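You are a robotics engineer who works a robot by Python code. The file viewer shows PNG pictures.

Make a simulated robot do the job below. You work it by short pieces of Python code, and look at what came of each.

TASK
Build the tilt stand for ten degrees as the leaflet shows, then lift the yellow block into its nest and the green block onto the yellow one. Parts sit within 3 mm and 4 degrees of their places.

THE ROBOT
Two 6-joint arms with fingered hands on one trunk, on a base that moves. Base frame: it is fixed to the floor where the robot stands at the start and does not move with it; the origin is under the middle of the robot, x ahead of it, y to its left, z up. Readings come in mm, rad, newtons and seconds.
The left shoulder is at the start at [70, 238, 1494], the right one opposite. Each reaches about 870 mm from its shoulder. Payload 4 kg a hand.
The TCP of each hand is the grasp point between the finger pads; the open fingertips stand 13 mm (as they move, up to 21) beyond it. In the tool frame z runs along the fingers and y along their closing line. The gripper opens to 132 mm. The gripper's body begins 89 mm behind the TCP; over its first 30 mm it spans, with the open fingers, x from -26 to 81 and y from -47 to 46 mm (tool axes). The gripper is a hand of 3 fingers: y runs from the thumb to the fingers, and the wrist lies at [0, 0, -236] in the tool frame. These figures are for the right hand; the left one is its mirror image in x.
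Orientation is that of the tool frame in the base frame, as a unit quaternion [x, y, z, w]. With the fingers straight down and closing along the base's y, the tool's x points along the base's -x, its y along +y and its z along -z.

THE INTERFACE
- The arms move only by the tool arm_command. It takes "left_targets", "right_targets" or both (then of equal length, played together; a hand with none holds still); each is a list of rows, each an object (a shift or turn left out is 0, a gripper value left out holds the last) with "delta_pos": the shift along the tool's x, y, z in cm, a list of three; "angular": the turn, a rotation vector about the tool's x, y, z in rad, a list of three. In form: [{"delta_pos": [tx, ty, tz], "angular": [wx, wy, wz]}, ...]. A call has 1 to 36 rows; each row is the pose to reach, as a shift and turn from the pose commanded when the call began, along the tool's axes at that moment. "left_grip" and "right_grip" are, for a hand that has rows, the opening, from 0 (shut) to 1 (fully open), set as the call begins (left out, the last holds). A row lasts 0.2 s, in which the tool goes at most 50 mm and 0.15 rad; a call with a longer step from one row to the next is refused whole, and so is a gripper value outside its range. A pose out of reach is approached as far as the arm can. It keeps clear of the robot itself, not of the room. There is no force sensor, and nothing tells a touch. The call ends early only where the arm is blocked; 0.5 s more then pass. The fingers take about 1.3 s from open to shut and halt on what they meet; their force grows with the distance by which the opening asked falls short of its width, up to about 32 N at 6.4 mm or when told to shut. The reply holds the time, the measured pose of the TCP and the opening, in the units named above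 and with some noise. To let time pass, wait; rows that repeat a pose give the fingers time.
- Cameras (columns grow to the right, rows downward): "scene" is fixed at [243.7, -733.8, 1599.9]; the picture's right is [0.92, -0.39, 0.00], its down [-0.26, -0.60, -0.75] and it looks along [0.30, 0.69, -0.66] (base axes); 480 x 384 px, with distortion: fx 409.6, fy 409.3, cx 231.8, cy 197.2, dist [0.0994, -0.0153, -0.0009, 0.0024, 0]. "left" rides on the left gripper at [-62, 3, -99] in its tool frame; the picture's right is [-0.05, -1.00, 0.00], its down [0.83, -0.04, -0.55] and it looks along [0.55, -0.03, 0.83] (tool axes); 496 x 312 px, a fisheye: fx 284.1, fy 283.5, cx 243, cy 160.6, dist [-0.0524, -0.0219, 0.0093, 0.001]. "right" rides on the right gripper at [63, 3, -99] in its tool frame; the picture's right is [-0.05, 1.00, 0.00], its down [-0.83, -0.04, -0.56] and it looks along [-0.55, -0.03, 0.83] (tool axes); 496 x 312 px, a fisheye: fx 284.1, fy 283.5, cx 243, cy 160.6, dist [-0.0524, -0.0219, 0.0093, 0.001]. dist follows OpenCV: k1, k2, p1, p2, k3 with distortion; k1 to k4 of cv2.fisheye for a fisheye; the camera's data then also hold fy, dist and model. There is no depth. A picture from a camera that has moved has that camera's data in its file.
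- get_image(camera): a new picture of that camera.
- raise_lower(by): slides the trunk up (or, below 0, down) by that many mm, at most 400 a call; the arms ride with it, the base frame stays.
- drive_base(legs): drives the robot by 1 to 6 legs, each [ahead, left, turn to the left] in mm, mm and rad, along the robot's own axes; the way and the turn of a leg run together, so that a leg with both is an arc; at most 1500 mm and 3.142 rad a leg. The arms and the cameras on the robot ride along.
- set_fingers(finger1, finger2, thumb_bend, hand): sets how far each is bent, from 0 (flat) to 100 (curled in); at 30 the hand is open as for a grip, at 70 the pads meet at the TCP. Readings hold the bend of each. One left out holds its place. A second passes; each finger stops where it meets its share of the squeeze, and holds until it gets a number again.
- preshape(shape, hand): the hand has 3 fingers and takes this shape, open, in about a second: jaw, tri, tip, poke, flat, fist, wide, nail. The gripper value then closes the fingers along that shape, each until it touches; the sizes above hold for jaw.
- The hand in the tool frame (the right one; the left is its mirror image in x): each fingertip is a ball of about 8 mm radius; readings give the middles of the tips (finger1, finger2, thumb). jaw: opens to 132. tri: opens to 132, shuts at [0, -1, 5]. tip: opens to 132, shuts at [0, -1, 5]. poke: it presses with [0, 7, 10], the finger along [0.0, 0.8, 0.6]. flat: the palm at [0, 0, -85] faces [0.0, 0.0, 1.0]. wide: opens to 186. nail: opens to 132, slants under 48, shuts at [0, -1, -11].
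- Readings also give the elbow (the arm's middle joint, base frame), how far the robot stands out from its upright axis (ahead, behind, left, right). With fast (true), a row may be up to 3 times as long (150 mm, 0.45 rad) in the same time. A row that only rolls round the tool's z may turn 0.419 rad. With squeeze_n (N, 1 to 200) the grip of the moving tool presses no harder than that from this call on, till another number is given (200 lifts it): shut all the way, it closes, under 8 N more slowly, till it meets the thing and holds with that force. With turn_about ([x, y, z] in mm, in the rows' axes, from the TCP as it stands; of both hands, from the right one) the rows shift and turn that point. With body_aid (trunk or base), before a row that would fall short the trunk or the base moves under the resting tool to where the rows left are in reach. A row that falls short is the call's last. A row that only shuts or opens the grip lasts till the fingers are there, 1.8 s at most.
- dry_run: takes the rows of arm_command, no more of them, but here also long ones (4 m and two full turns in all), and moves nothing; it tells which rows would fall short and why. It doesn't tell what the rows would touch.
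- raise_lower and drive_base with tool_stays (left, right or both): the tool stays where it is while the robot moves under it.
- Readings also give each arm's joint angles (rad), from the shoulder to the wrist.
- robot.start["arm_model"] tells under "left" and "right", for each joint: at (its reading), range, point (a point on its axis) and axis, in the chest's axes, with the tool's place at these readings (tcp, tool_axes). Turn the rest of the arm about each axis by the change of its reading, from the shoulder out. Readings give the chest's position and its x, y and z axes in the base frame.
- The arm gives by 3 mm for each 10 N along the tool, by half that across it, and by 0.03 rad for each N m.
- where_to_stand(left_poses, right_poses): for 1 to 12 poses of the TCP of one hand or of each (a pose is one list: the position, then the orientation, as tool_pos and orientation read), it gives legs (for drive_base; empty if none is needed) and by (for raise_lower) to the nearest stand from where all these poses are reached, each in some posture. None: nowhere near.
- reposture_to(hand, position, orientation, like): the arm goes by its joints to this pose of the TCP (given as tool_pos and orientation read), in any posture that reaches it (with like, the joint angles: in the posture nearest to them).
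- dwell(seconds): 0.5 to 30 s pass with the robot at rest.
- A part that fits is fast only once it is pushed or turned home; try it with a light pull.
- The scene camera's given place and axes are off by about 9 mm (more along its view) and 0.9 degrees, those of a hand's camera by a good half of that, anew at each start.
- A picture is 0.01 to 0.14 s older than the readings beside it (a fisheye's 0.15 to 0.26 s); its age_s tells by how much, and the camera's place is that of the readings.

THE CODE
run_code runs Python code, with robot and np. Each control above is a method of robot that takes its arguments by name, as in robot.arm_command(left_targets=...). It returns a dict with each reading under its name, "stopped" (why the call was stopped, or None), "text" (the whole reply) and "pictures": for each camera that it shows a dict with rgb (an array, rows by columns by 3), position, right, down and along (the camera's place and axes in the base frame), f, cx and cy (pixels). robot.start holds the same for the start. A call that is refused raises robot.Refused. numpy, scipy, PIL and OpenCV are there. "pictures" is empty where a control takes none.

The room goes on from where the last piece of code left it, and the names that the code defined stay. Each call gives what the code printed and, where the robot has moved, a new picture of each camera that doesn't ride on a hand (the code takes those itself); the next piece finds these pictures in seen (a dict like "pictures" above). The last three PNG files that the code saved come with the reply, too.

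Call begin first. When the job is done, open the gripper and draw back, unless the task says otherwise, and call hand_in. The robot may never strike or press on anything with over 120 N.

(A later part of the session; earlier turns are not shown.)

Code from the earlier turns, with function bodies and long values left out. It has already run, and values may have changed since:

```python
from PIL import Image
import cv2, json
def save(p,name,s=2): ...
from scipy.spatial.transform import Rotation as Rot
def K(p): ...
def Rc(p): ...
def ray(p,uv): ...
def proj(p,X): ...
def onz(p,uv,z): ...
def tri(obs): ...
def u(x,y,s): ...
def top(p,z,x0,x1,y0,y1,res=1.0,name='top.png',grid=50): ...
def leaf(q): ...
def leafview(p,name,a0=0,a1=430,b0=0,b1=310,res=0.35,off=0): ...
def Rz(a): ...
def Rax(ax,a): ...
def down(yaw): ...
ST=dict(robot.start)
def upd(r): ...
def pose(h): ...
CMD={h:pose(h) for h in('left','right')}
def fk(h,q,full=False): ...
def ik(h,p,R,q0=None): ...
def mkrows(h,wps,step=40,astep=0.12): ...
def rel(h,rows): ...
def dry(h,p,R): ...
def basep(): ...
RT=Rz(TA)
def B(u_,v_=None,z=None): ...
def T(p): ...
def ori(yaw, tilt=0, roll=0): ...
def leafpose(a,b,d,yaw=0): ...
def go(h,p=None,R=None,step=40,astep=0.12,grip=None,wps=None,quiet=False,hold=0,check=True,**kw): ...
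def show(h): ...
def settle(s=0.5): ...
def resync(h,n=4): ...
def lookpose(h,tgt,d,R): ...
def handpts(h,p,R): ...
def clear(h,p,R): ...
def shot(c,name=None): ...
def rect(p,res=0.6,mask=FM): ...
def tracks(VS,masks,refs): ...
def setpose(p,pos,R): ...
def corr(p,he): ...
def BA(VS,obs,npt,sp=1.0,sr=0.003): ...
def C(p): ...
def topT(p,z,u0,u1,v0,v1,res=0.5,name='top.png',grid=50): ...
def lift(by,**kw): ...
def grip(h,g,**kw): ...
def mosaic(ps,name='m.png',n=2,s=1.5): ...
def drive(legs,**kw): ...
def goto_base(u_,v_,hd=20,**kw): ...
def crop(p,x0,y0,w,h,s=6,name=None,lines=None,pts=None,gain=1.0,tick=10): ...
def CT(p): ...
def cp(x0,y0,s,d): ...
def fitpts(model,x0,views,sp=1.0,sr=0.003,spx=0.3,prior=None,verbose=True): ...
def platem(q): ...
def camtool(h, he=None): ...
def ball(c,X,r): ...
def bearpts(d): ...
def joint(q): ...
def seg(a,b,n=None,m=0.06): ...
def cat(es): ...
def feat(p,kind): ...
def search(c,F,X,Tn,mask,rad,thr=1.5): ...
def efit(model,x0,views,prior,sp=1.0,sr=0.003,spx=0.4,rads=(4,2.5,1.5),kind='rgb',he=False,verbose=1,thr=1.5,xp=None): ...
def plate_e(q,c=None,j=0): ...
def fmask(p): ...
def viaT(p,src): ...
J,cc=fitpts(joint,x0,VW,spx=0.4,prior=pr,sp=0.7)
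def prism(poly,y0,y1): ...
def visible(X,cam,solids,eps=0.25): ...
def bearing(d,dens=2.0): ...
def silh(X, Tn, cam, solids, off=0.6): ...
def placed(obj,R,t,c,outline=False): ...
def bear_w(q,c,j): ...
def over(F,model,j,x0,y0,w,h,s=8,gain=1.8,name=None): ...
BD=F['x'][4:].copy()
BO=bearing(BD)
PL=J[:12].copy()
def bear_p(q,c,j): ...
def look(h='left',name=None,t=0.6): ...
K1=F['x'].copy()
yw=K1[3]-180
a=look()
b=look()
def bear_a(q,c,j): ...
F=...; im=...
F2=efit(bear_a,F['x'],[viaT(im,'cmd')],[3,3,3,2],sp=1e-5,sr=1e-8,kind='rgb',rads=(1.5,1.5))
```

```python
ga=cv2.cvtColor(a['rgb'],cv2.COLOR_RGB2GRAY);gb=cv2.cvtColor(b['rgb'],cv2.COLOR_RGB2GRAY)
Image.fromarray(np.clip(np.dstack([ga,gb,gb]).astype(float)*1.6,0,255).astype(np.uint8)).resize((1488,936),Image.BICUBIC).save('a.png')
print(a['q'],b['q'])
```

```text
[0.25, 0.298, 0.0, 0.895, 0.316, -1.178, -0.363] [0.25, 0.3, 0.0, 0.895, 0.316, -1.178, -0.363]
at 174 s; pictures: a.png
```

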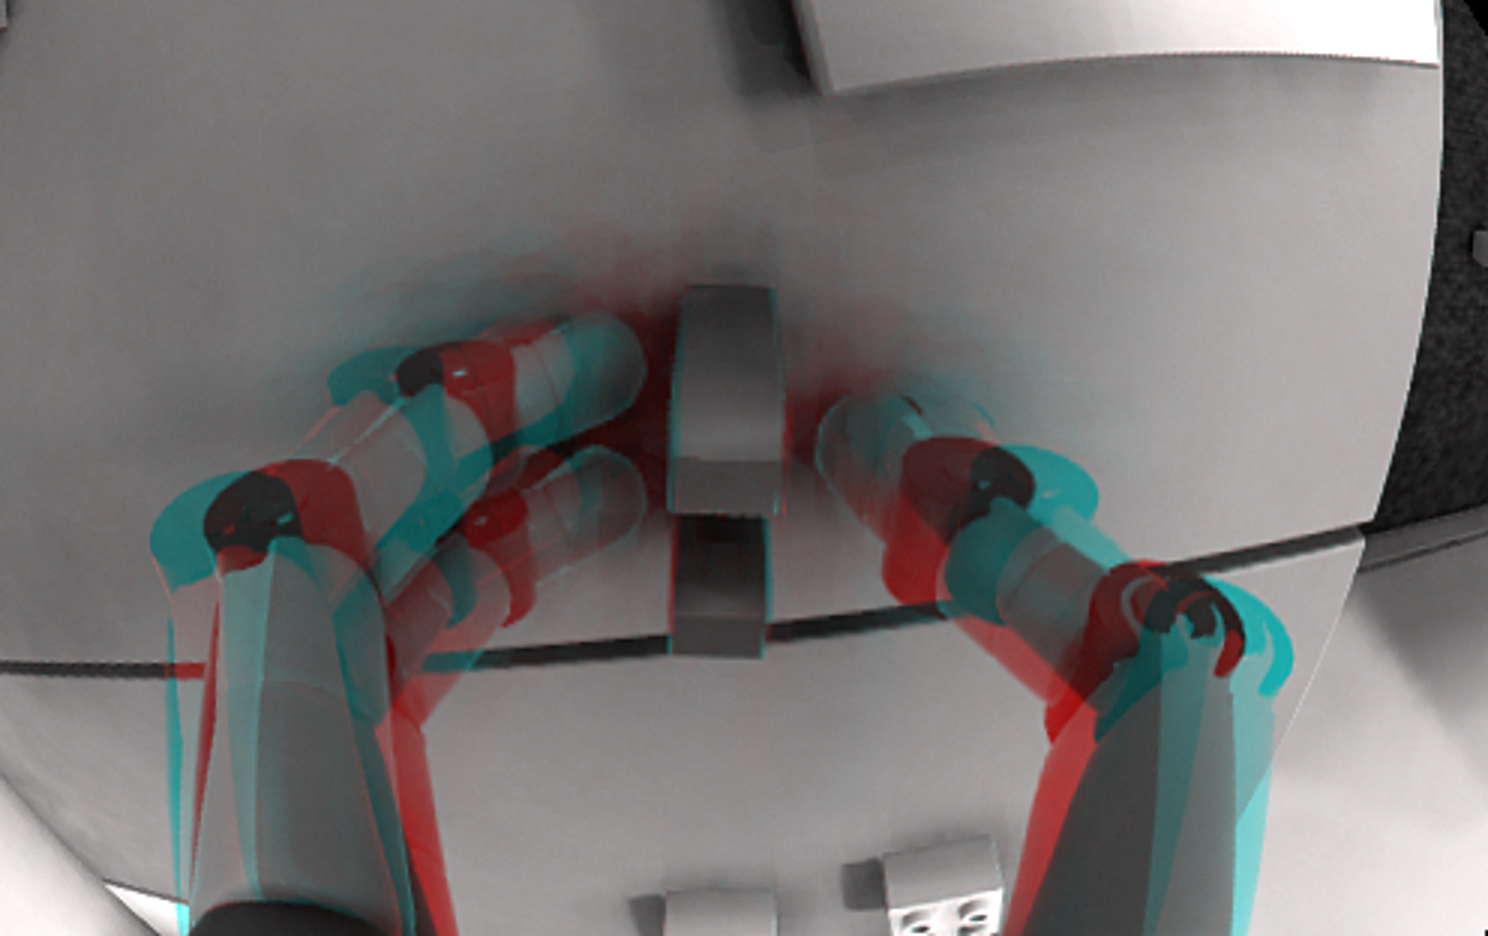

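```python
go('left',B(456.3,103.3,818.5),ori(80.3-180),step=8);a=look()
grip('left',0,squeeze_n=5);b=look()
grip('left',0,squeeze_n=25);c=look()
for im in(a,b,c):
    F=efit(bear_p,[456.5,103.6,801,80.3],[viaT(im,'cmd')],[3,3,3,2],sp=1e-5,sr=1e-8,kind='blue',rads=(7,4,2.5,1.5))
mosaic([crop(x,150,70,190,160,4,gain=1.6) for x in(b,c)],s=1)
```

```text
left T [455.22 104.29 816.4 ] err [-1.08  0.99 -2.1 ] rot [-0.07  0.35 -0.16] open 23.6 q [0.255, 0.302, 0.0, 0.887, 0.318, -1.175, -0.368]
open 8.5 [67.0, 67.0, 68.0] [[-11.7, 13.2, 6.2], [11.4, 12.6, 4.6], [0.1, -13.2, 3.7]]
open 7.8 [68.0, 67.0, 68.0] [[-11.9, 11.8, 4.9], [11.4, 12.6, 4.6], [0.2, -10.6, 4.0]]
x [456.42 102.73 801.92  80.61] 
 sd [0.03 0.14 0.17 0.1 ] n 94 med px 0.26
x [456.74 102.91 802.16  77.65] 
 sd [0.04 0.18 0.22 0.11] n 65 med px 0.25
x [457.58 102.41 803.15  76.55] 
 sd [0.04 0.15 0.19 0.12] n 61 med px 0.29
at 178 s; pictures: scene, m.png
```

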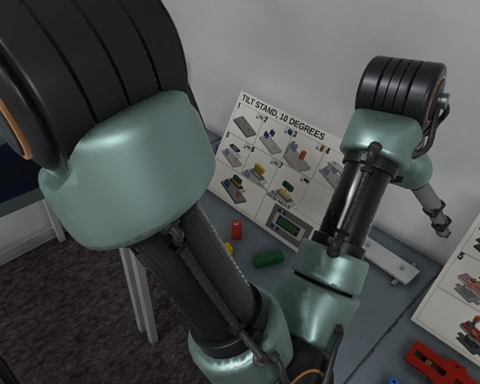

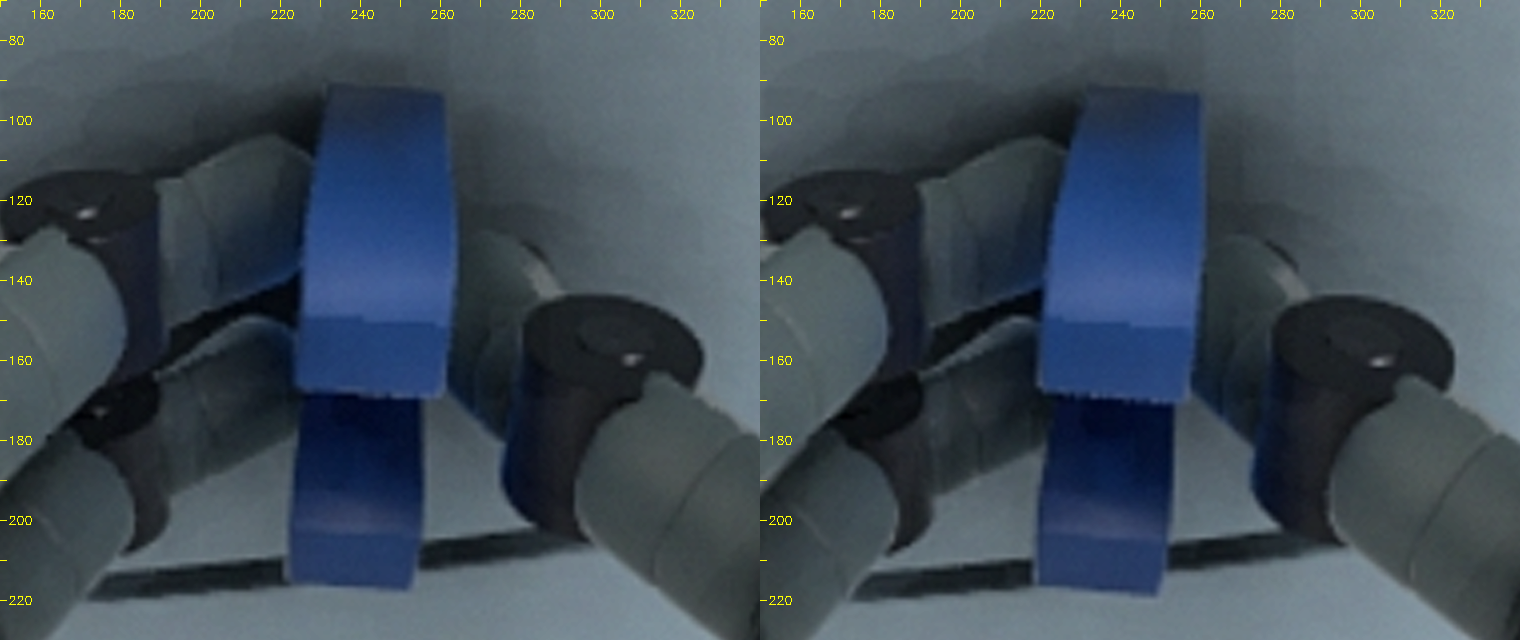

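```python
go('left',B(456.3,103.3,865),step=8);a=look()
def toolcam(p):
    ct=camtool(p['hand']);return setpose(p,ct['position'],Rc(ct))
FLIP=np.diag([1.,-1,-1])   # object upright in a tool that points down, long axis along tool x
def RO(q,base=FLIP): return Rot.from_rotvec(np.radians(q[3:6])).as_matrix()@base
def inhand(obj,outline=True): return lambda q,c,j: placed(obj,RO(q),q[:3],c,outline)
tc=toolcam(a);tc['mask']=np.full((312,496),255,np.uint8)
F=efit(inhand(BO),[0,0.5,16,0,0,3],[tc],[3,3,3,8,8,8],sp=1e-5,sr=1e-8,kind='blue',rads=(7,4,2.5,1.5))
F2=efit(inhand(BO,False),F['x'],[tc],[3,3,3,8,8,8],sp=1e-5,sr=1e-8,kind='rgb',rads=(1.5,1.2))
mosaic([over(F,inhand(BO),0,190,80,110,150,7),over(F2,inhand(BO,False),0,190,80,110,150,7)],s=1);print(ST['left_fingertips'])
```

```text
left T [455.12 105.18 865.6 ] err [-1.18  1.88  0.6 ] rot [-0.07  0.35 -0.16] open 8.0 q [0.175, 0.346, 0.0, 1.147, 0.349, -1.349, -0.305]
x [-0.51  0.01 15.81  2.77 -0.68  1.51] 
 sd [0.13 0.08 0.19 0.13 0.54 0.12] n 82 med px 0.12
x [-0.2   0.09 15.63  2.67 -0.12  1.25] 
 sd [0.18 0.08 0.18 0.15 0.18 0.12] n 114 med px 0.23
[[-11.9, 11.8, 4.9], [11.4, 12.6, 4.6], [0.2, -10.6, 4.0]]
at 180 s; pictures: scene, m.png
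```

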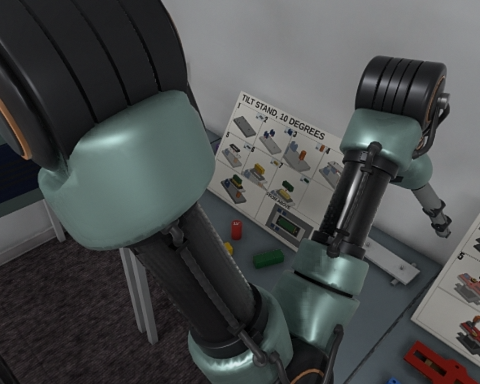

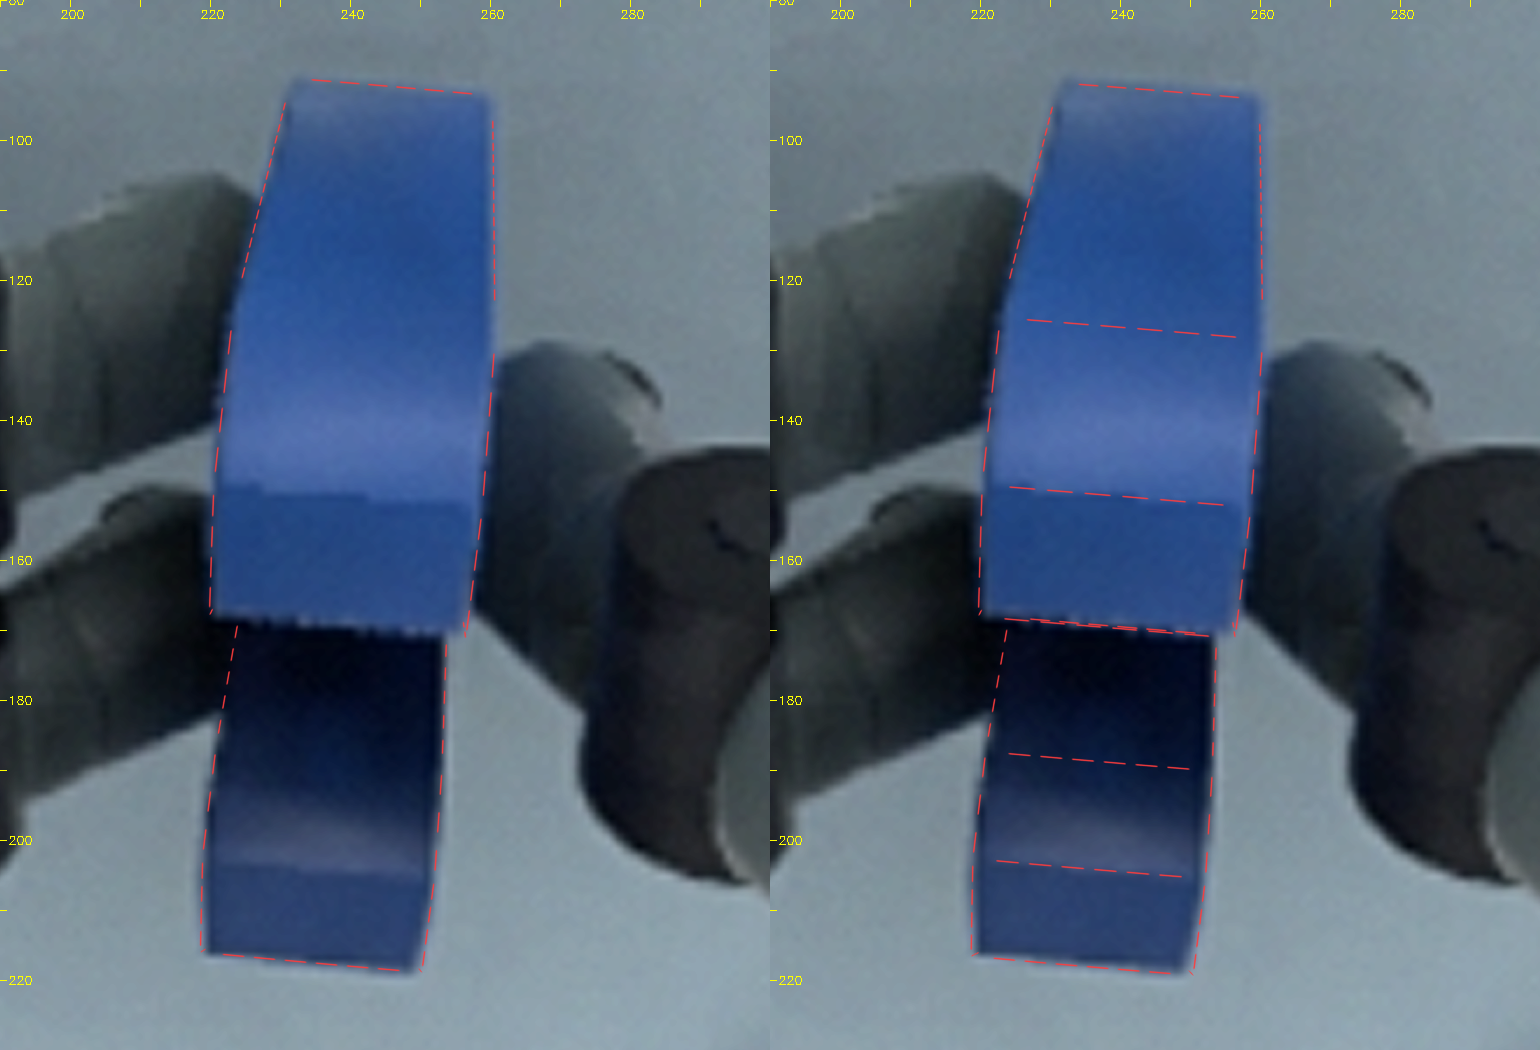

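```python
IH=(F['x']+F2['x'])/2
def objmask(p,obj,q,base=FLIP,pad=5):
    m=fmask(p);uv=proj(toolcam(p),obj[0]@RO(q,base).T+q[:3]);hm=np.zeros_like(m)
    cv2.fillConvexPoly(hm,cv2.convexHull(uv.astype(np.int32)),255);m[cv2.dilate(hm,np.ones((2*pad+1,)*2,np.uint8))>0]=0;return m
def PF(): return Rz(PL[3]),PL[:3].copy()
def toolfor(Ro,to,q,base=FLIP):
    # tool pose (base frame) that puts the held object at plate-frame pose Ro,to
    Rp,tp=PF();Rw=Rp@Ro;tw=Rp@np.array(to,float)+tp;Rt=Rw@RO(q,base).T
    return B(tw-Rt@q[:3]),RT@Rt
def pinlines(c,pins=('fo','fi','no','ni','post')):
    M=platem(PL);Ls=[];t=np.linspace(0,2*np.pi,24)
    for k in pins:
        Ls.append((proj(c,M[k]+2*np.c_[np.cos(t),np.sin(t),0*t]),(0,255,0)))
        Ls.append((proj(c,np.r_[M[k][:2],PL[2]]+3*np.c_[np.cos(t),np.sin(t),0*t]),(0,200,255)))
    return Ls
def locate(p,mask=None,model=None,rads=(7,4,2,1.5),sr=0.004,src='read'):
    c=viaT(p,src)
    if mask is not None: c['mask']=mask
    F=efit(model or plate_e,PL[:6],[c],[1e-6]*6,sp=2.0,sr=sr,rads=rads,verbose=0)
    c=F['cams'][0];ct=camtool(p['hand']);Rt=Rc(c)@Rc(ct).T;tt=c['position']-Rt@ct['position']
    F['Rt'],F['tt']=Rt,tt;return F
def inplate(F,q,base=FLIP):
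    Rp,tp=PF();return Rp.T@F['Rt']@RO(q,base),Rp.T@(F['tt']+F['Rt']@q[:3]-tp)
def report(F,q,Ro,to,base=FLIP):
    R,t=inplate(F,q,base);e=t-np.array(to);er=np.degrees(Rot.from_matrix(R@Ro.T).as_rotvec())
    print('object in plate frame',t,'off',e,'rot off',er,'n',len(F['O'][0][0]),'cam corr',F['d'][0][:3],np.degrees(F['d'][0][3:]));return e,er
def viewfit(F,name='a.png',s=3,extra=None,box=(0,0,496,312),gain=1.6):
    c=F['cams'][0];X,Tn=plate_e(PL)[:2]
    Ls=[np.array([a,b]) for a,b in zip(proj(c,X-1.5*Tn),proj(c,X+1.5*Tn))]+pinlines(c)+(extra or [])
    return crop(c,*box,s,name,lines=Ls,pts=F['O'][0][0],gain=gain)
XB=(PL[6]+PL[7])/2;YB=PL[8];R180=Rz(180)
p,R=toolfor(R180,[XB-32,YB,26],IH);print(T(p))
go('left',p,R,step=20);a=look()
F=locate(a,objmask(a,BO,IH));report(F,IH,R180,[XB-32,YB,26]);viewfit(F);
```

```text
[417.96  37.86 856.65]
left T [416.49  38.79 856.8 ] err [-1.48  0.93  0.15] rot [ 0.01  0.45 -0.11] open 7.3 q [-0.014, 0.23, 0.0, 1.401, 0.223, -1.349, 0.108]
object in plate frame [-87.78  35.46  26.89] off [-0.96 -1.54  0.89] rot off [-0.52 -0.05 -0.23] n 25 cam corr [ 0.1   0.43 -0.78] [0.11 0.   0.14]
at 182 s; pictures: scene, a.png
```

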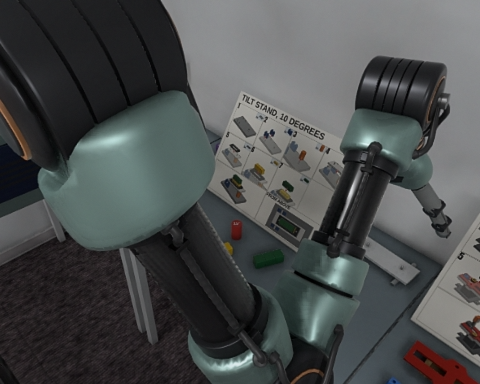

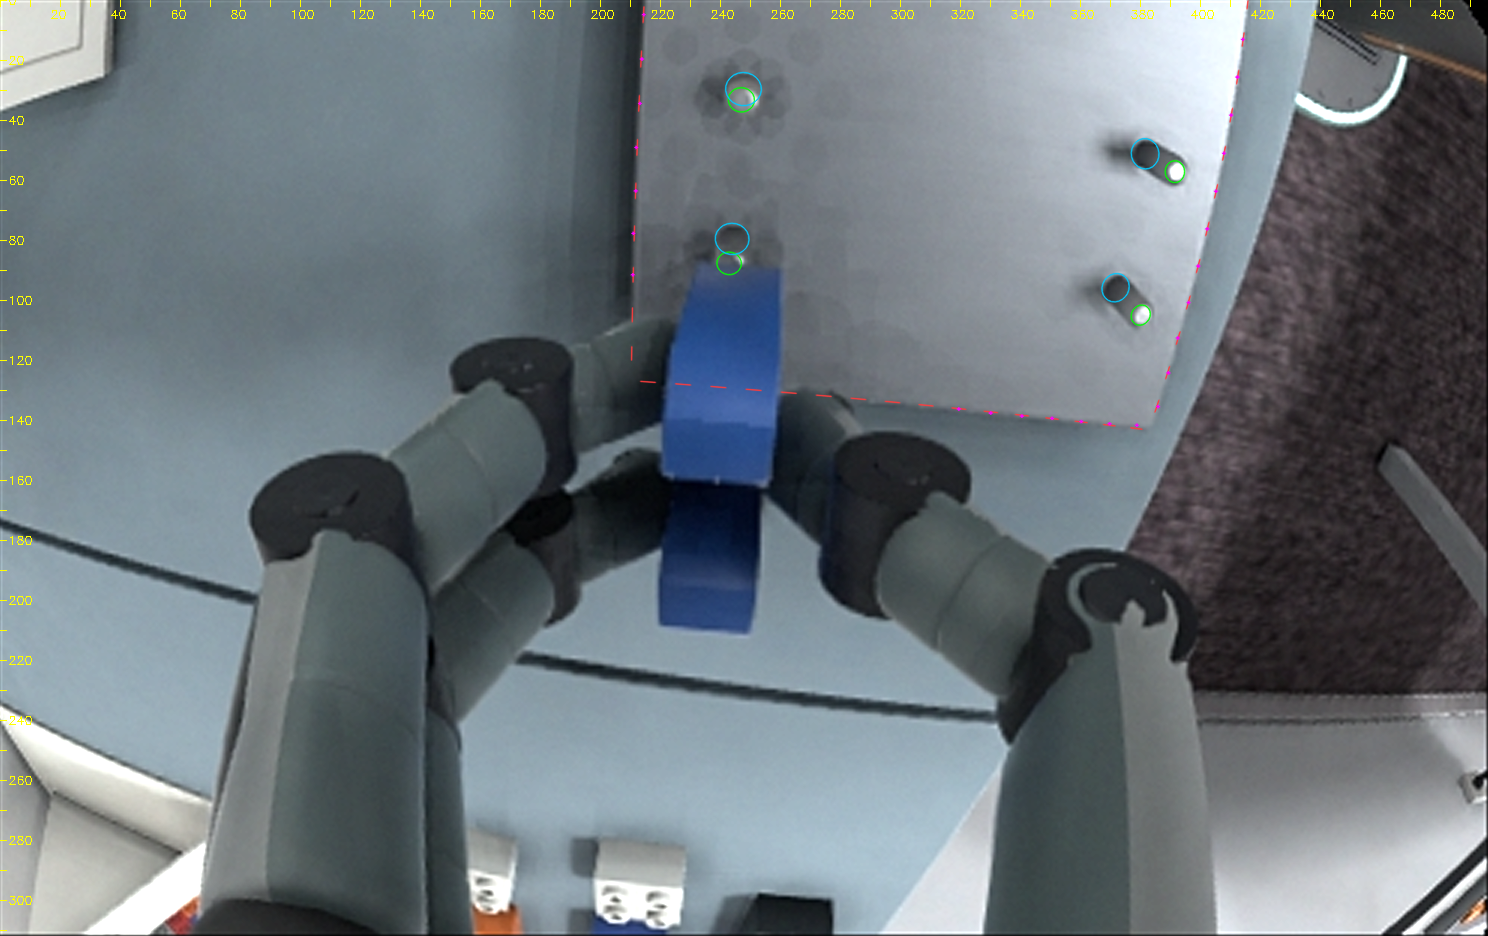

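```python
def fitin(p,obj,q0,kind,prior=(3,3,3,8,8,8),rads=(8,4,2.5,1.5),mask=None,rgb=True,verbose=0):
    tc=toolcam(p);tc['mask']=np.full((312,496),255,np.uint8) if mask is None else mask
    F=efit(inhand(obj),q0,[tc],prior,sp=1e-5,sr=1e-8,kind=kind,rads=rads,verbose=verbose)
    if rgb:
        F2=efit(inhand(obj,False),F['x'],[tc],prior,sp=1e-5,sr=1e-8,kind='rgb',rads=(1.5,1.2),verbose=verbose)
        print('in hand',F['x'],F2['x']);F2['x']=(F['x']+F2['x'])/2;return F2
    print('in hand',F['x']);return F
Fi=fitin(a,BO,IH+[0,0,2,0,0,0],'blue');IH=Fi['x']
b=look(t=1.5);Fj=fitin(b,BO,IH,'blue');print(a['tips'],b['tips'])
mosaic([over(Fi,inhand(BO,False),0,190,80,110,150,7),over(Fj,inhand(BO,False),0,190,80,110,150,7)],s=1)
```

```text
in hand [-1.   -0.24 19.01  3.26  1.22  1.38] [-1.12 -0.07 19.02  3.    0.73  1.23]
in hand [-0.98 -0.3  18.94  3.34  1.44  1.31] [-1.   -0.1  19.13  3.03  0.83  1.18]
[[-11.9  11.8   4.9]
 [ 11.4  12.6   4.6]
 [  0.2 -10.6   4. ]] [[-11.9  11.8   4.9]
 [ 11.4  12.6   4.6]
 [  0.2 -10.6   4. ]]
at 184 s; pictures: scene, m.png
```

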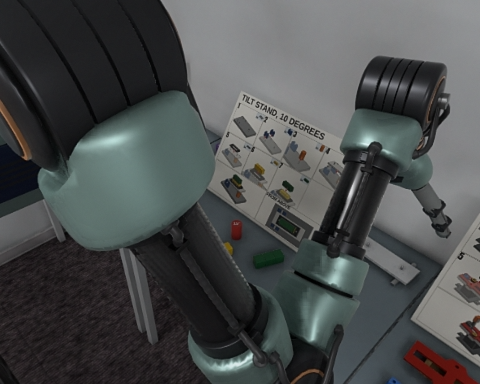

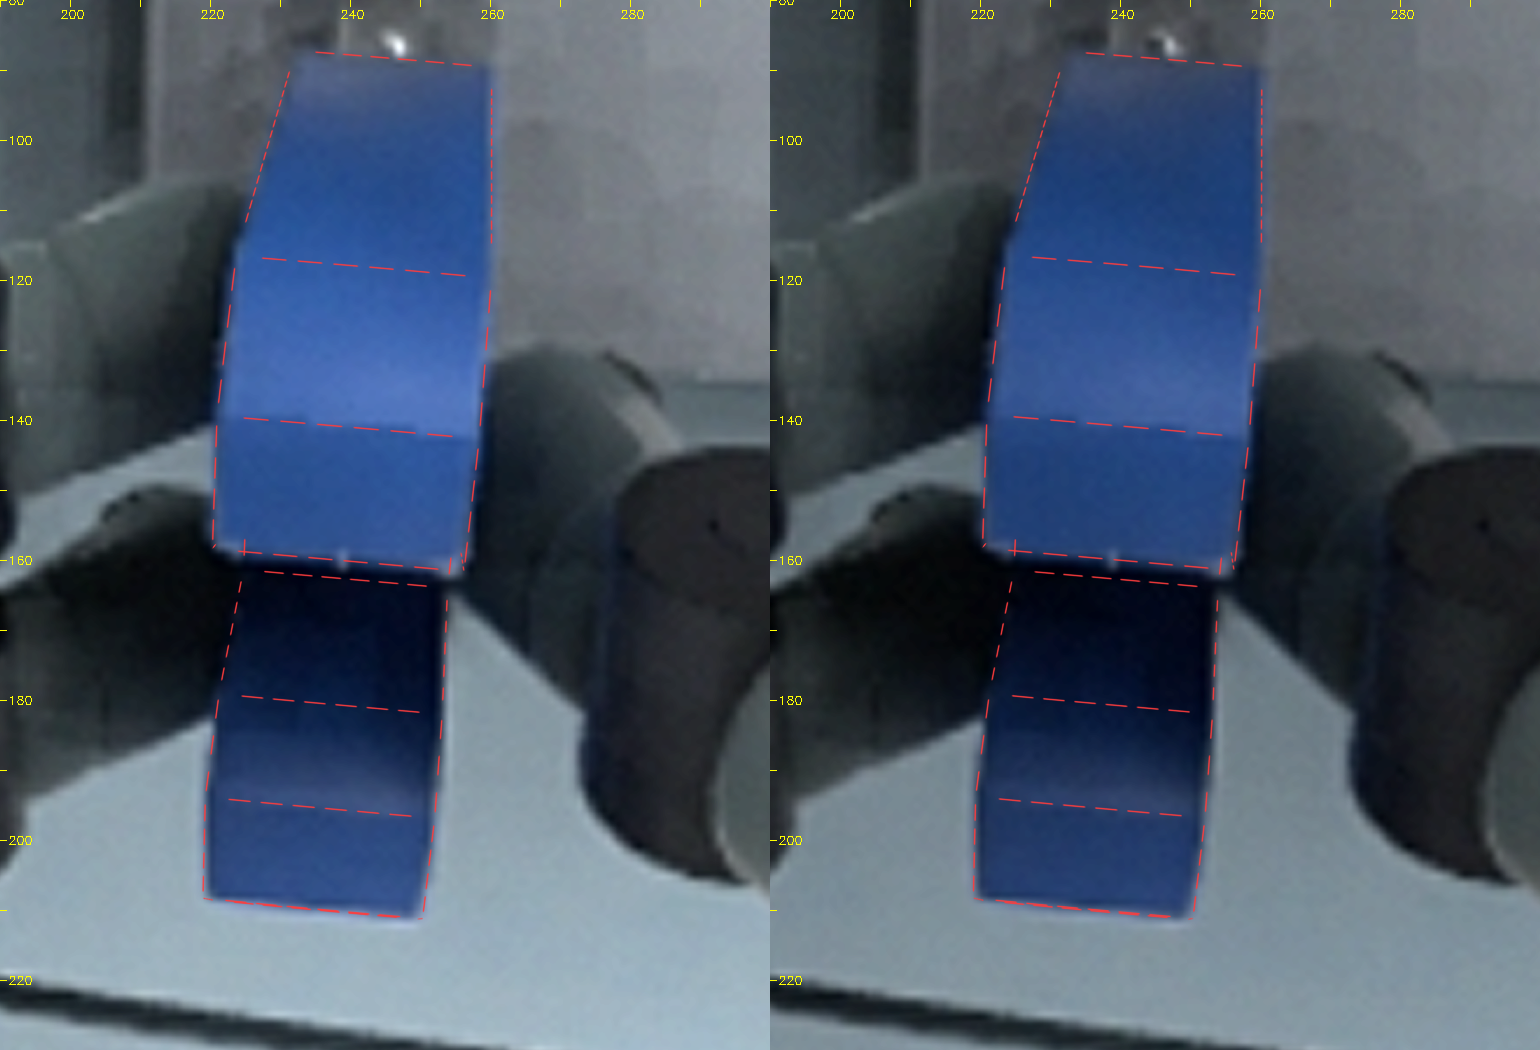

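```python
IH=Fj['x']
def plate_e(q,c=None,j=0):
    u_,v_,z,yaw,L,W=q[:6];R=Rz(yaw);cs=[R@np.array([a*L/2,b*W/2,0])+[u_,v_,z] for a,b in((-1,1),(1,1),(1,-1),(-1,-1))]
    return cat([seg(cs[i],cs[(i+1)%4],60 if i%2==0 else 40,0.02) for i in range(4)])
F=locate(b,objmask(b,BO,IH));e,er=report(F,IH,R180,[XB-32,YB,26])
def correct(F,q,Ro,to,base=FLIP,h='left',rot=True,**kw):
    # move by the difference between wanted and measured tool pose
    p,R=toolfor(Ro,to,q,base);pm,Rm=B(F['tt']),RT@F['Rt'];cp_,cR=CMD[h]
    return go(h,cp_+(p-pm),R@Rm.T@cR if rot else cR,**kw)
correct(F,IH,R180,[XB,YB,19],step=6);a=look()
Fi=fitin(a,BO,IH,'blue');IH=Fi['x'];F=locate(a,objmask(a,BO,IH));report(F,IH,R180,[XB,YB,19]);viewfit(F);
```

```text
object in plate frame [-87.07  35.64  23.59] off [-0.25 -1.36 -2.41] rot off [-1.05  1.46 -0.17] n 61 cam corr [-0.22  0.46 -0.8 ] [ 0.13 -0.02  0.25]
left T [421.69   5.72 850.8 ] err [-0.86 -0.69 -1.22] rot [0.05 0.32 0.03] open 7.3 q [-0.012, 0.162, 0.0, 1.396, 0.175, -1.323, 0.122]
in hand [-0.96 -0.45 18.95  2.74  1.56  1.07] [-0.94 -0.09 19.32  2.2   0.9   1.09]
object in plate frame [-53.87  36.38  17.5 ] off [ 0.95 -0.62 -1.5 ] rot off [0.92 0.09 0.39] n 54 cam corr [ 0.68  1.19 -0.38] [ 0.16 -0.04  0.16]
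at 186 s; pictures: scene, a.png
```

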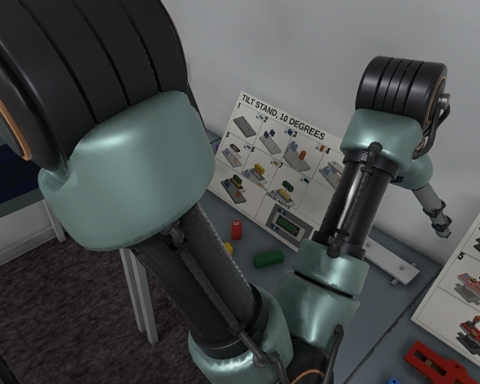

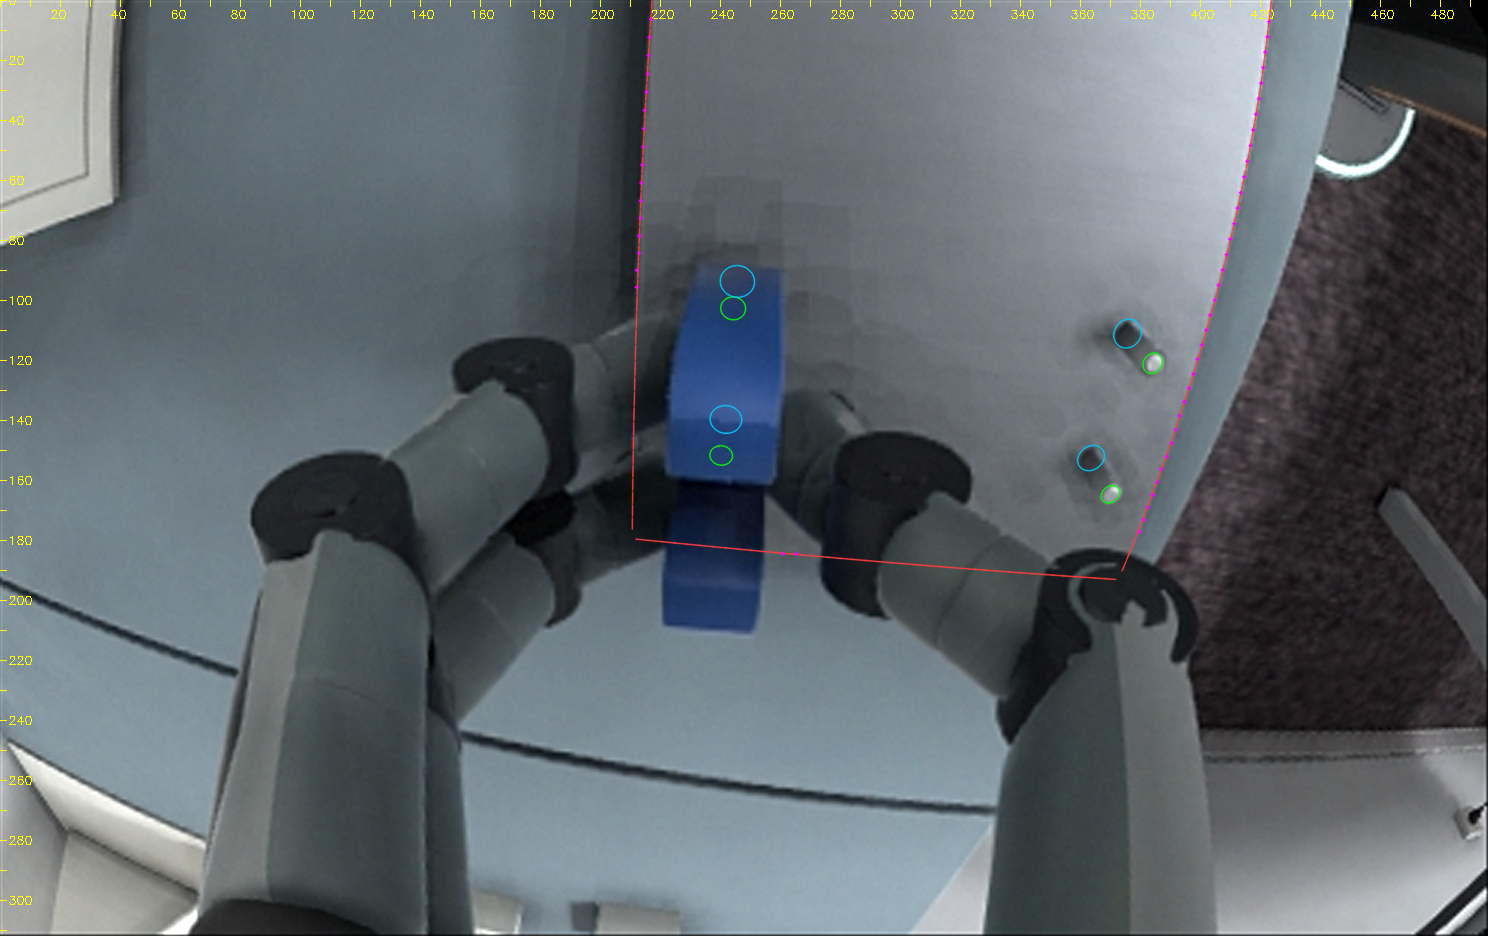

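```python
def cyl_e(cen,r,z0,z1,cam,n=6):
    d=cam[:2]-cen[:2];D=np.linalg.norm(d);a=np.arctan2(d[1],d[0]);b=np.arccos(min(r/D,1))
    return cat([seg((*(cen[:2]+r*np.array([np.cos(a+s*b),np.sin(a+s*b)])),z0),(*(cen[:2]+r*np.array([np.cos(a+s*b),np.sin(a+s*b)])),z1),n) for s in(1,-1)])
def circ(cen,r,n=12,a0=0,a1=2*np.pi):
    t=a0+(a1-a0)*(np.arange(n)+.5)/n;return np.array(cen)+r*np.c_[np.cos(t),np.sin(t),0*t],np.c_[-np.sin(t),np.cos(t),0*t]
def platepins(pins):
    def m(q,c,j):
        M=platem(np.r_[q[:6],PL[6:]]);es=[plate_e(q)]
        for k in pins:
            es.append(cyl_e(M[k],3.5 if k=='post' else 3.0,q[2]+1,q[2]+9,c['position']));es.append(circ(M[k],2.3 if k=='post' else 1.9,10))
        return cat(es)
    return m
F=locate(a,objmask(a,BO,IH),platepins(['no','ni']),rads=(4,2,1.3));report(F,IH,R180,[XB,YB,19]);viewfit(F,s=10,box=(330,90,90,100));
```

```text
object in plate frame [-53.83  36.47  17.37] off [ 0.99 -0.54 -1.63] rot off [0.82 0.1  0.36] n 94 cam corr [ 0.44  1.05 -0.29] [0.15 0.02 0.24]
at 186 s; pictures: a.png
```

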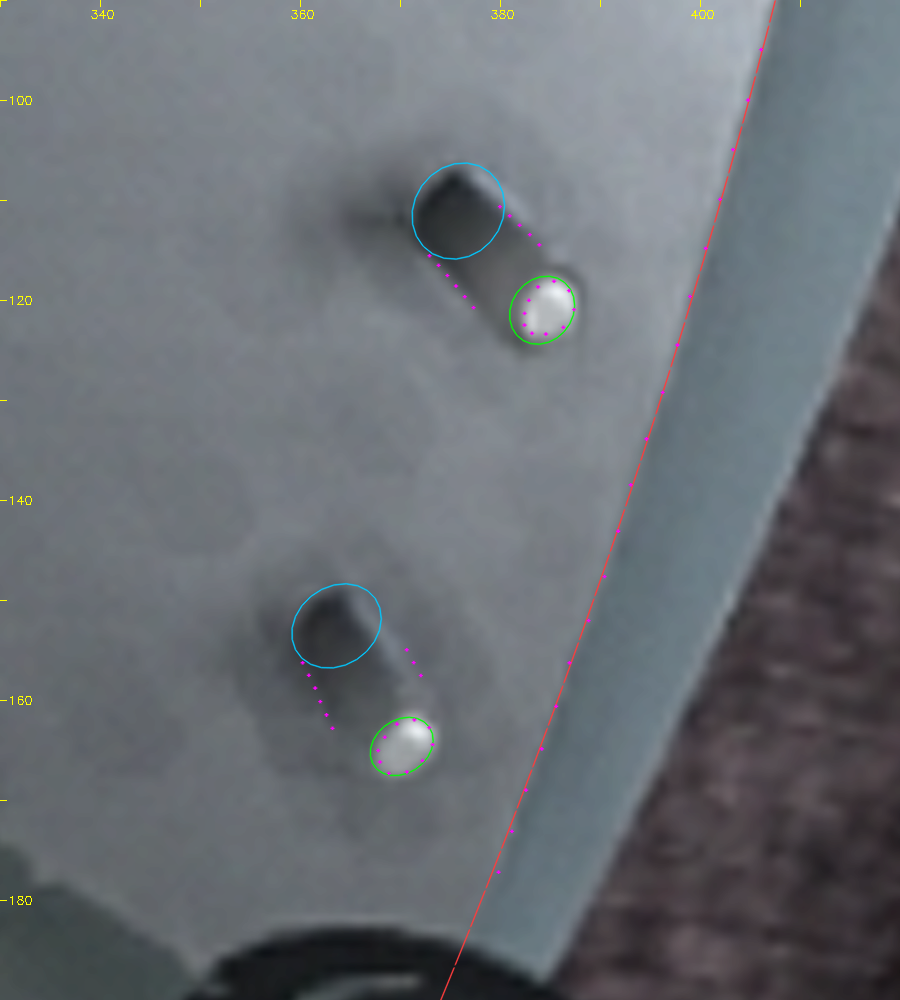

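```python
def platepins(pins):
    def m(q,c,j):
        M=platem(np.r_[q[:6],PL[6:]]);es=[plate_e(q)]
        for k in pins:
            es.append(cyl_e(M[k],3.5 if k=='post' else 3.0,q[2]+1,q[2]+9,c['position']));es.append(circ(M[k],2.1 if k=='post' else 1.65,10))
        return cat(es)
    return m
def meas(obj,kind,Ro,to,pins,**kw):
    global IH,Fi,F,a
    a=look();Fi=fitin(a,obj,IH,kind,**kw);IH=Fi['x'];F=locate(a,objmask(a,obj,IH),platepins(pins),rads=(6,3,1.5));return report(F,IH,Ro,to)
correct(F,IH,R180,[XB,YB,16],step=3);e,er=meas(BO,'blue',R180,[XB,YB,16],['no','ni'])
if np.hypot(*e[:2])>0.5:
    correct(F,IH,R180,[XB,YB,15],step=3,rot=False);e,er=meas(BO,'blue',R180,[XB,YB,15],['no','ni'])
```

```text
left T [421.7    7.52 849.8 ] err [-1.54 -0.01 -0.86] rot [-0.18  0.05 -0.14] open 7.3 q [-0.003, 0.168, 0.0, 1.379, 0.188, -1.325, 0.108]
in hand [-0.89 -0.46 18.93  2.75  1.85  1.12] [-1.06 -0.29 19.17  2.52  0.96  1.14]
object in plate frame [-55.28  37.01  15.61] off [-0.46  0.01 -0.39] rot off [ 0.12 -0.14 -0.14] n 98 cam corr [-0.3   0.57  0.41] [0.26 0.11 0.2 ]
at 187 s; pictures: scene
```

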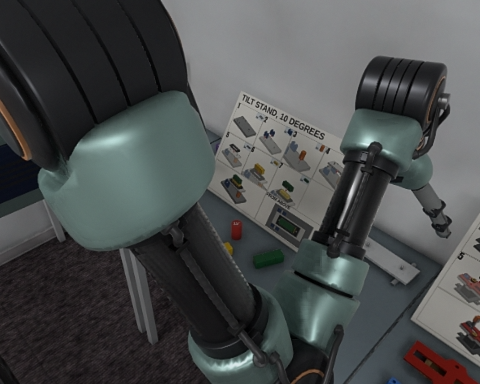

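```python
correct(F,IH,R180,[XB,YB,9.5],step=1.5,rot=False);e,er=meas(BO,'blue',R180,[XB,YB,9.5],['no','ni'])
```

```text
left T [421.52   7.59 844.9 ] err [-1.81  0.56  0.35] rot [-0.1  -0.04 -0.14] open 7.3 q [0.002, 0.162, 0.0, 1.356, 0.183, -1.306, 0.105]
in hand [-0.59 -0.46 19.31  2.61  3.12  1.15] [-0.46 -0.36 19.5   2.53  4.19  1.22]
object in plate frame [-55.1   36.63   9.6 ] off [-0.28 -0.37  0.1 ] rot off [0.32 2.04 0.01] n 97 cam corr [ 0.32 -0.12  0.61] [0.34 0.01 0.08]
at 189 s; pictures: scene
```

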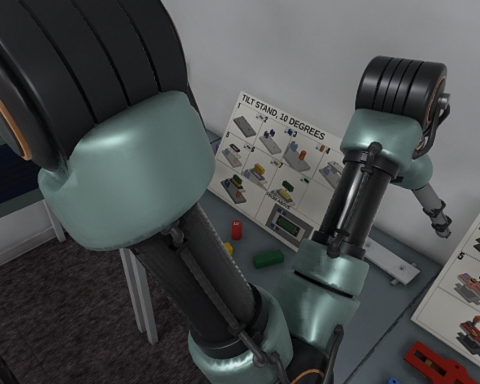

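```python
def nudge(d,h='left',step=1.5,**kw):
    return go(h,CMD[h][0]+B(PF()[0]@np.array(d,float)),step=step,**kw)
nudge([0,0.2,-4]);e,er=meas(BO,'blue',R180,[XB,YB,5.5],['no','ni'])
mosaic([over(Fi,inhand(BO,False),0,190,80,110,150,6),viewfit(F,None,6,box=(300,70,110,150))],s=1)
```

```text
left T [422.04   6.98 840.9 ] err [-1.49 -0.08  0.35] rot [-0.03 -0.13 -0.23] open 7.3 q [0.005, 0.161, 0.0, 1.342, 0.183, -1.295, 0.101]
in hand [-0.41 -0.47 19.63  2.61  4.18  1.19] [-0.51 -0.42 19.52  2.56  4.15  1.42]
object in plate frame [-54.8   36.84   6.16] off [ 0.02 -0.16  0.66] rot off [ 0.13  2.66 -0.27] n 89 cam corr [-0.44  0.38  0.03] [0.28 0.26 0.21]
at 190 s; pictures: scene, m.png
```

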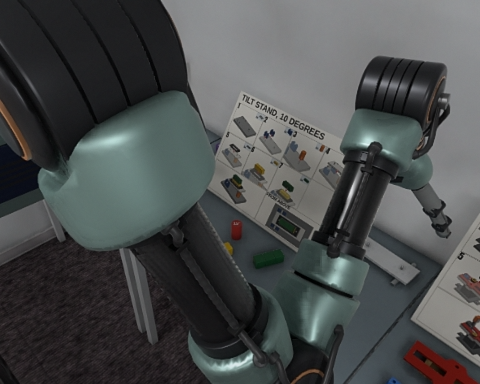

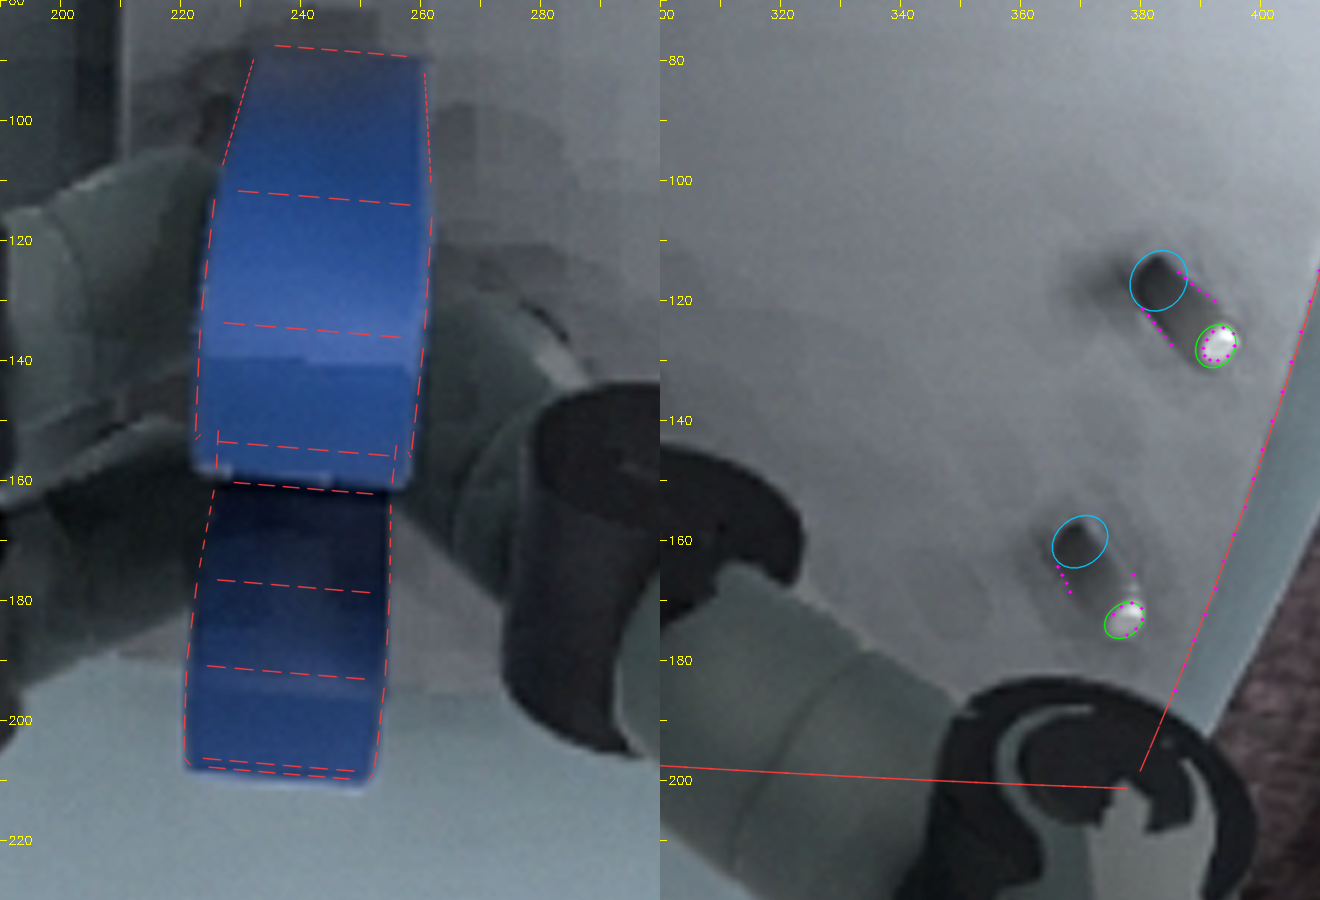

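```python
IH=np.array([-1.0,-0.35,19.1,2.6,1.0,1.15])
def fitin(p,obj,q0,kind,prior=(3,3,3,8,0.7,8),rads=(8,4,2.5,1.5),mask=None,rgb=True,verbose=0):
    tc=toolcam(p);tc['mask']=np.full((312,496),255,np.uint8) if mask is None else mask
    F=efit(inhand(obj),q0,[tc],prior,sp=1e-5,sr=1e-8,kind=kind,rads=rads,verbose=verbose)
    if rgb:
        F2=efit(inhand(obj,False),F['x'],[tc],[3,3,3,8,3,8],sp=1e-5,sr=1e-8,kind='rgb',rads=(2.5,1.5),verbose=verbose)
        print('in hand',F['x'],F2['x']);return F2
    print('in hand',F['x']);return F
nudge([0,0,-4]);e,er=meas(BO,'blue',R180,[XB,YB,1.5],['no','ni'])
nudge([0,0,-2.8]);e,er=meas(BO,'blue',R180,[XB,YB,0],['no','ni'])
mosaic([over(Fi,inhand(BO,False),0,190,80,110,150,6),viewfit(F,None,6,box=(300,70,110,150))],s=1)
```

```text
left T [422.82   6.8  836.1 ] err [-0.7  -0.26 -0.45] rot [-0.03 -0.13 -0.23] open 7.3 q [0.01, 0.159, 0.0, 1.323, 0.182, -1.283, 0.099]
in hand [-1.02 -0.47 18.9   2.61  1.3   1.11] [-1.11 -0.36 19.13  2.55  0.92  1.31]
object in plate frame [-54.13  37.33   2.72] off [0.7  0.33 1.22] rot off [ 0.14 -0.56 -0.36] n 94 cam corr [ 0.07  1.04 -0.49] [0.26 0.29 0.24]
left T [423.83   7.81 835.2 ] err [0.31 0.76 1.45] rot [-0.03 -0.13 -0.23] open 7.1 q [0.017, 0.159, 0.0, 1.309, 0.183, -1.274, 0.096]
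in hand [-1.08 -0.8  18.79  1.09  0.99  1.16] [-1.49 -0.74 18.51  1.06  0.54  1.13]
object in plate frame [-54.04  37.3    1.67] off [0.79 0.3  1.67] rot off [ 1.75 -0.97 -0.18] n 92 cam corr [ 1.14  0.26 -0.19] [0.29 0.19 0.18]
at 193 s; pictures: scene, m.png
```

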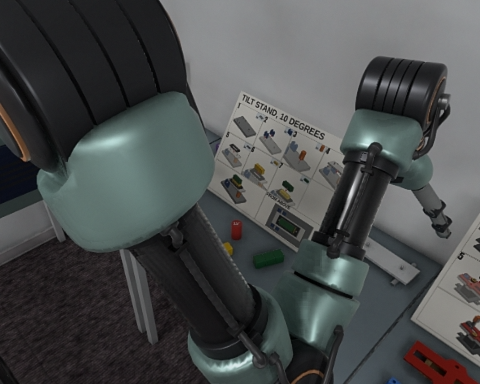

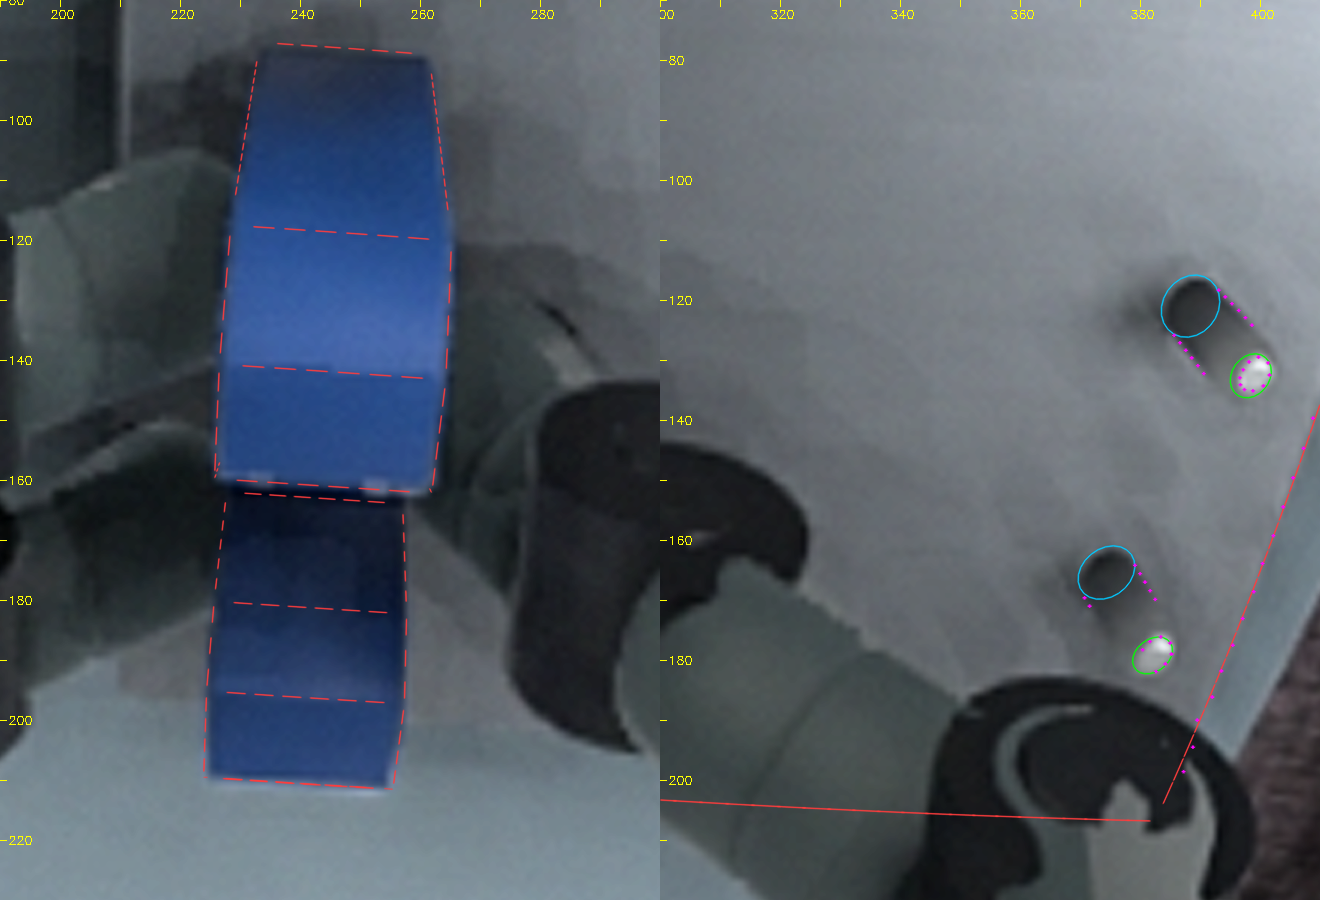

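```python
nudge([0,0,-2]);e,er=meas(BO,'blue',R180,[XB,YB,0],['no','ni'])
nudge([0,0,2.5])
grip('left',0.2);grip('left',0.3)
nudge([0,0,50],step=8);a0=look()
go('left',B(440,0,900),ori(-40,0),grip=1.0);a1=look()
go('left',B(470,0,900),ori(0,-12));a2=look()
mosaic([a0,a1,a2])
```

```text
left T [424.15   7.8  834.7 ] err [0.62 0.75 2.95] rot [-0.03 -0.13 -0.23] open 7.1 q [0.021, 0.157, 0.0, 1.3, 0.182, -1.272, 0.094]
in hand [-1.12 -0.96 18.33  2.36  0.76  1.12] [-1.35 -0.95 18.21  2.44  0.63  1.04]
object in plate frame [-54.16  37.33   1.22] off [0.67 0.33 1.22] rot off [ 0.26 -0.9  -0.1 ] n 95 cam corr [-0.17  0.26 -1.05] [0.31 0.29 0.24]
left T [422.8    8.19 834.2 ] err [-0.73  1.13 -0.05] rot [-0.09  0.12 -0.14] open 8.1 q [0.017, 0.159, 0.0, 1.307, 0.183, -1.276, 0.096]
open 26.4 [62.0, 63.0, 62.0] [[-12.4, 21.0, 5.5], [12.7, 20.4, 4.7], [-0.7, -23.0, 3.4]]
open 39.1 [58.0, 58.0, 58.0] [[-11.9, 28.1, 6.1], [12.2, 26.9, 4.9], [-0.3, -29.2, 4.6]]
left T [422.09   7.7  883.7 ] err [-1.44  0.65 -0.55] rot [-0.11 -0.04  0.02] open 38.9 q [-0.028, 0.188, 0.0, 1.515, 0.206, -1.433, 0.131]
left T [439.4    0.02 901.7 ] err [-0.6   0.02  1.7 ] rot [-0.3   0.17  0.3 ] open 131.3 q [0.058, 0.154, 0.0, 1.48, 0.159, -1.541, 0.873]
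left T [469.19  -0.61 899.  ] err [-0.81 -0.61 -1.  ] rot [-0.18  0.16  0.06] open 131.3 q [0.335, 0.12, 0.0, 1.105, 0.11, -1.653, 1.527]
at 204 s; pictures: scene, m.png
```

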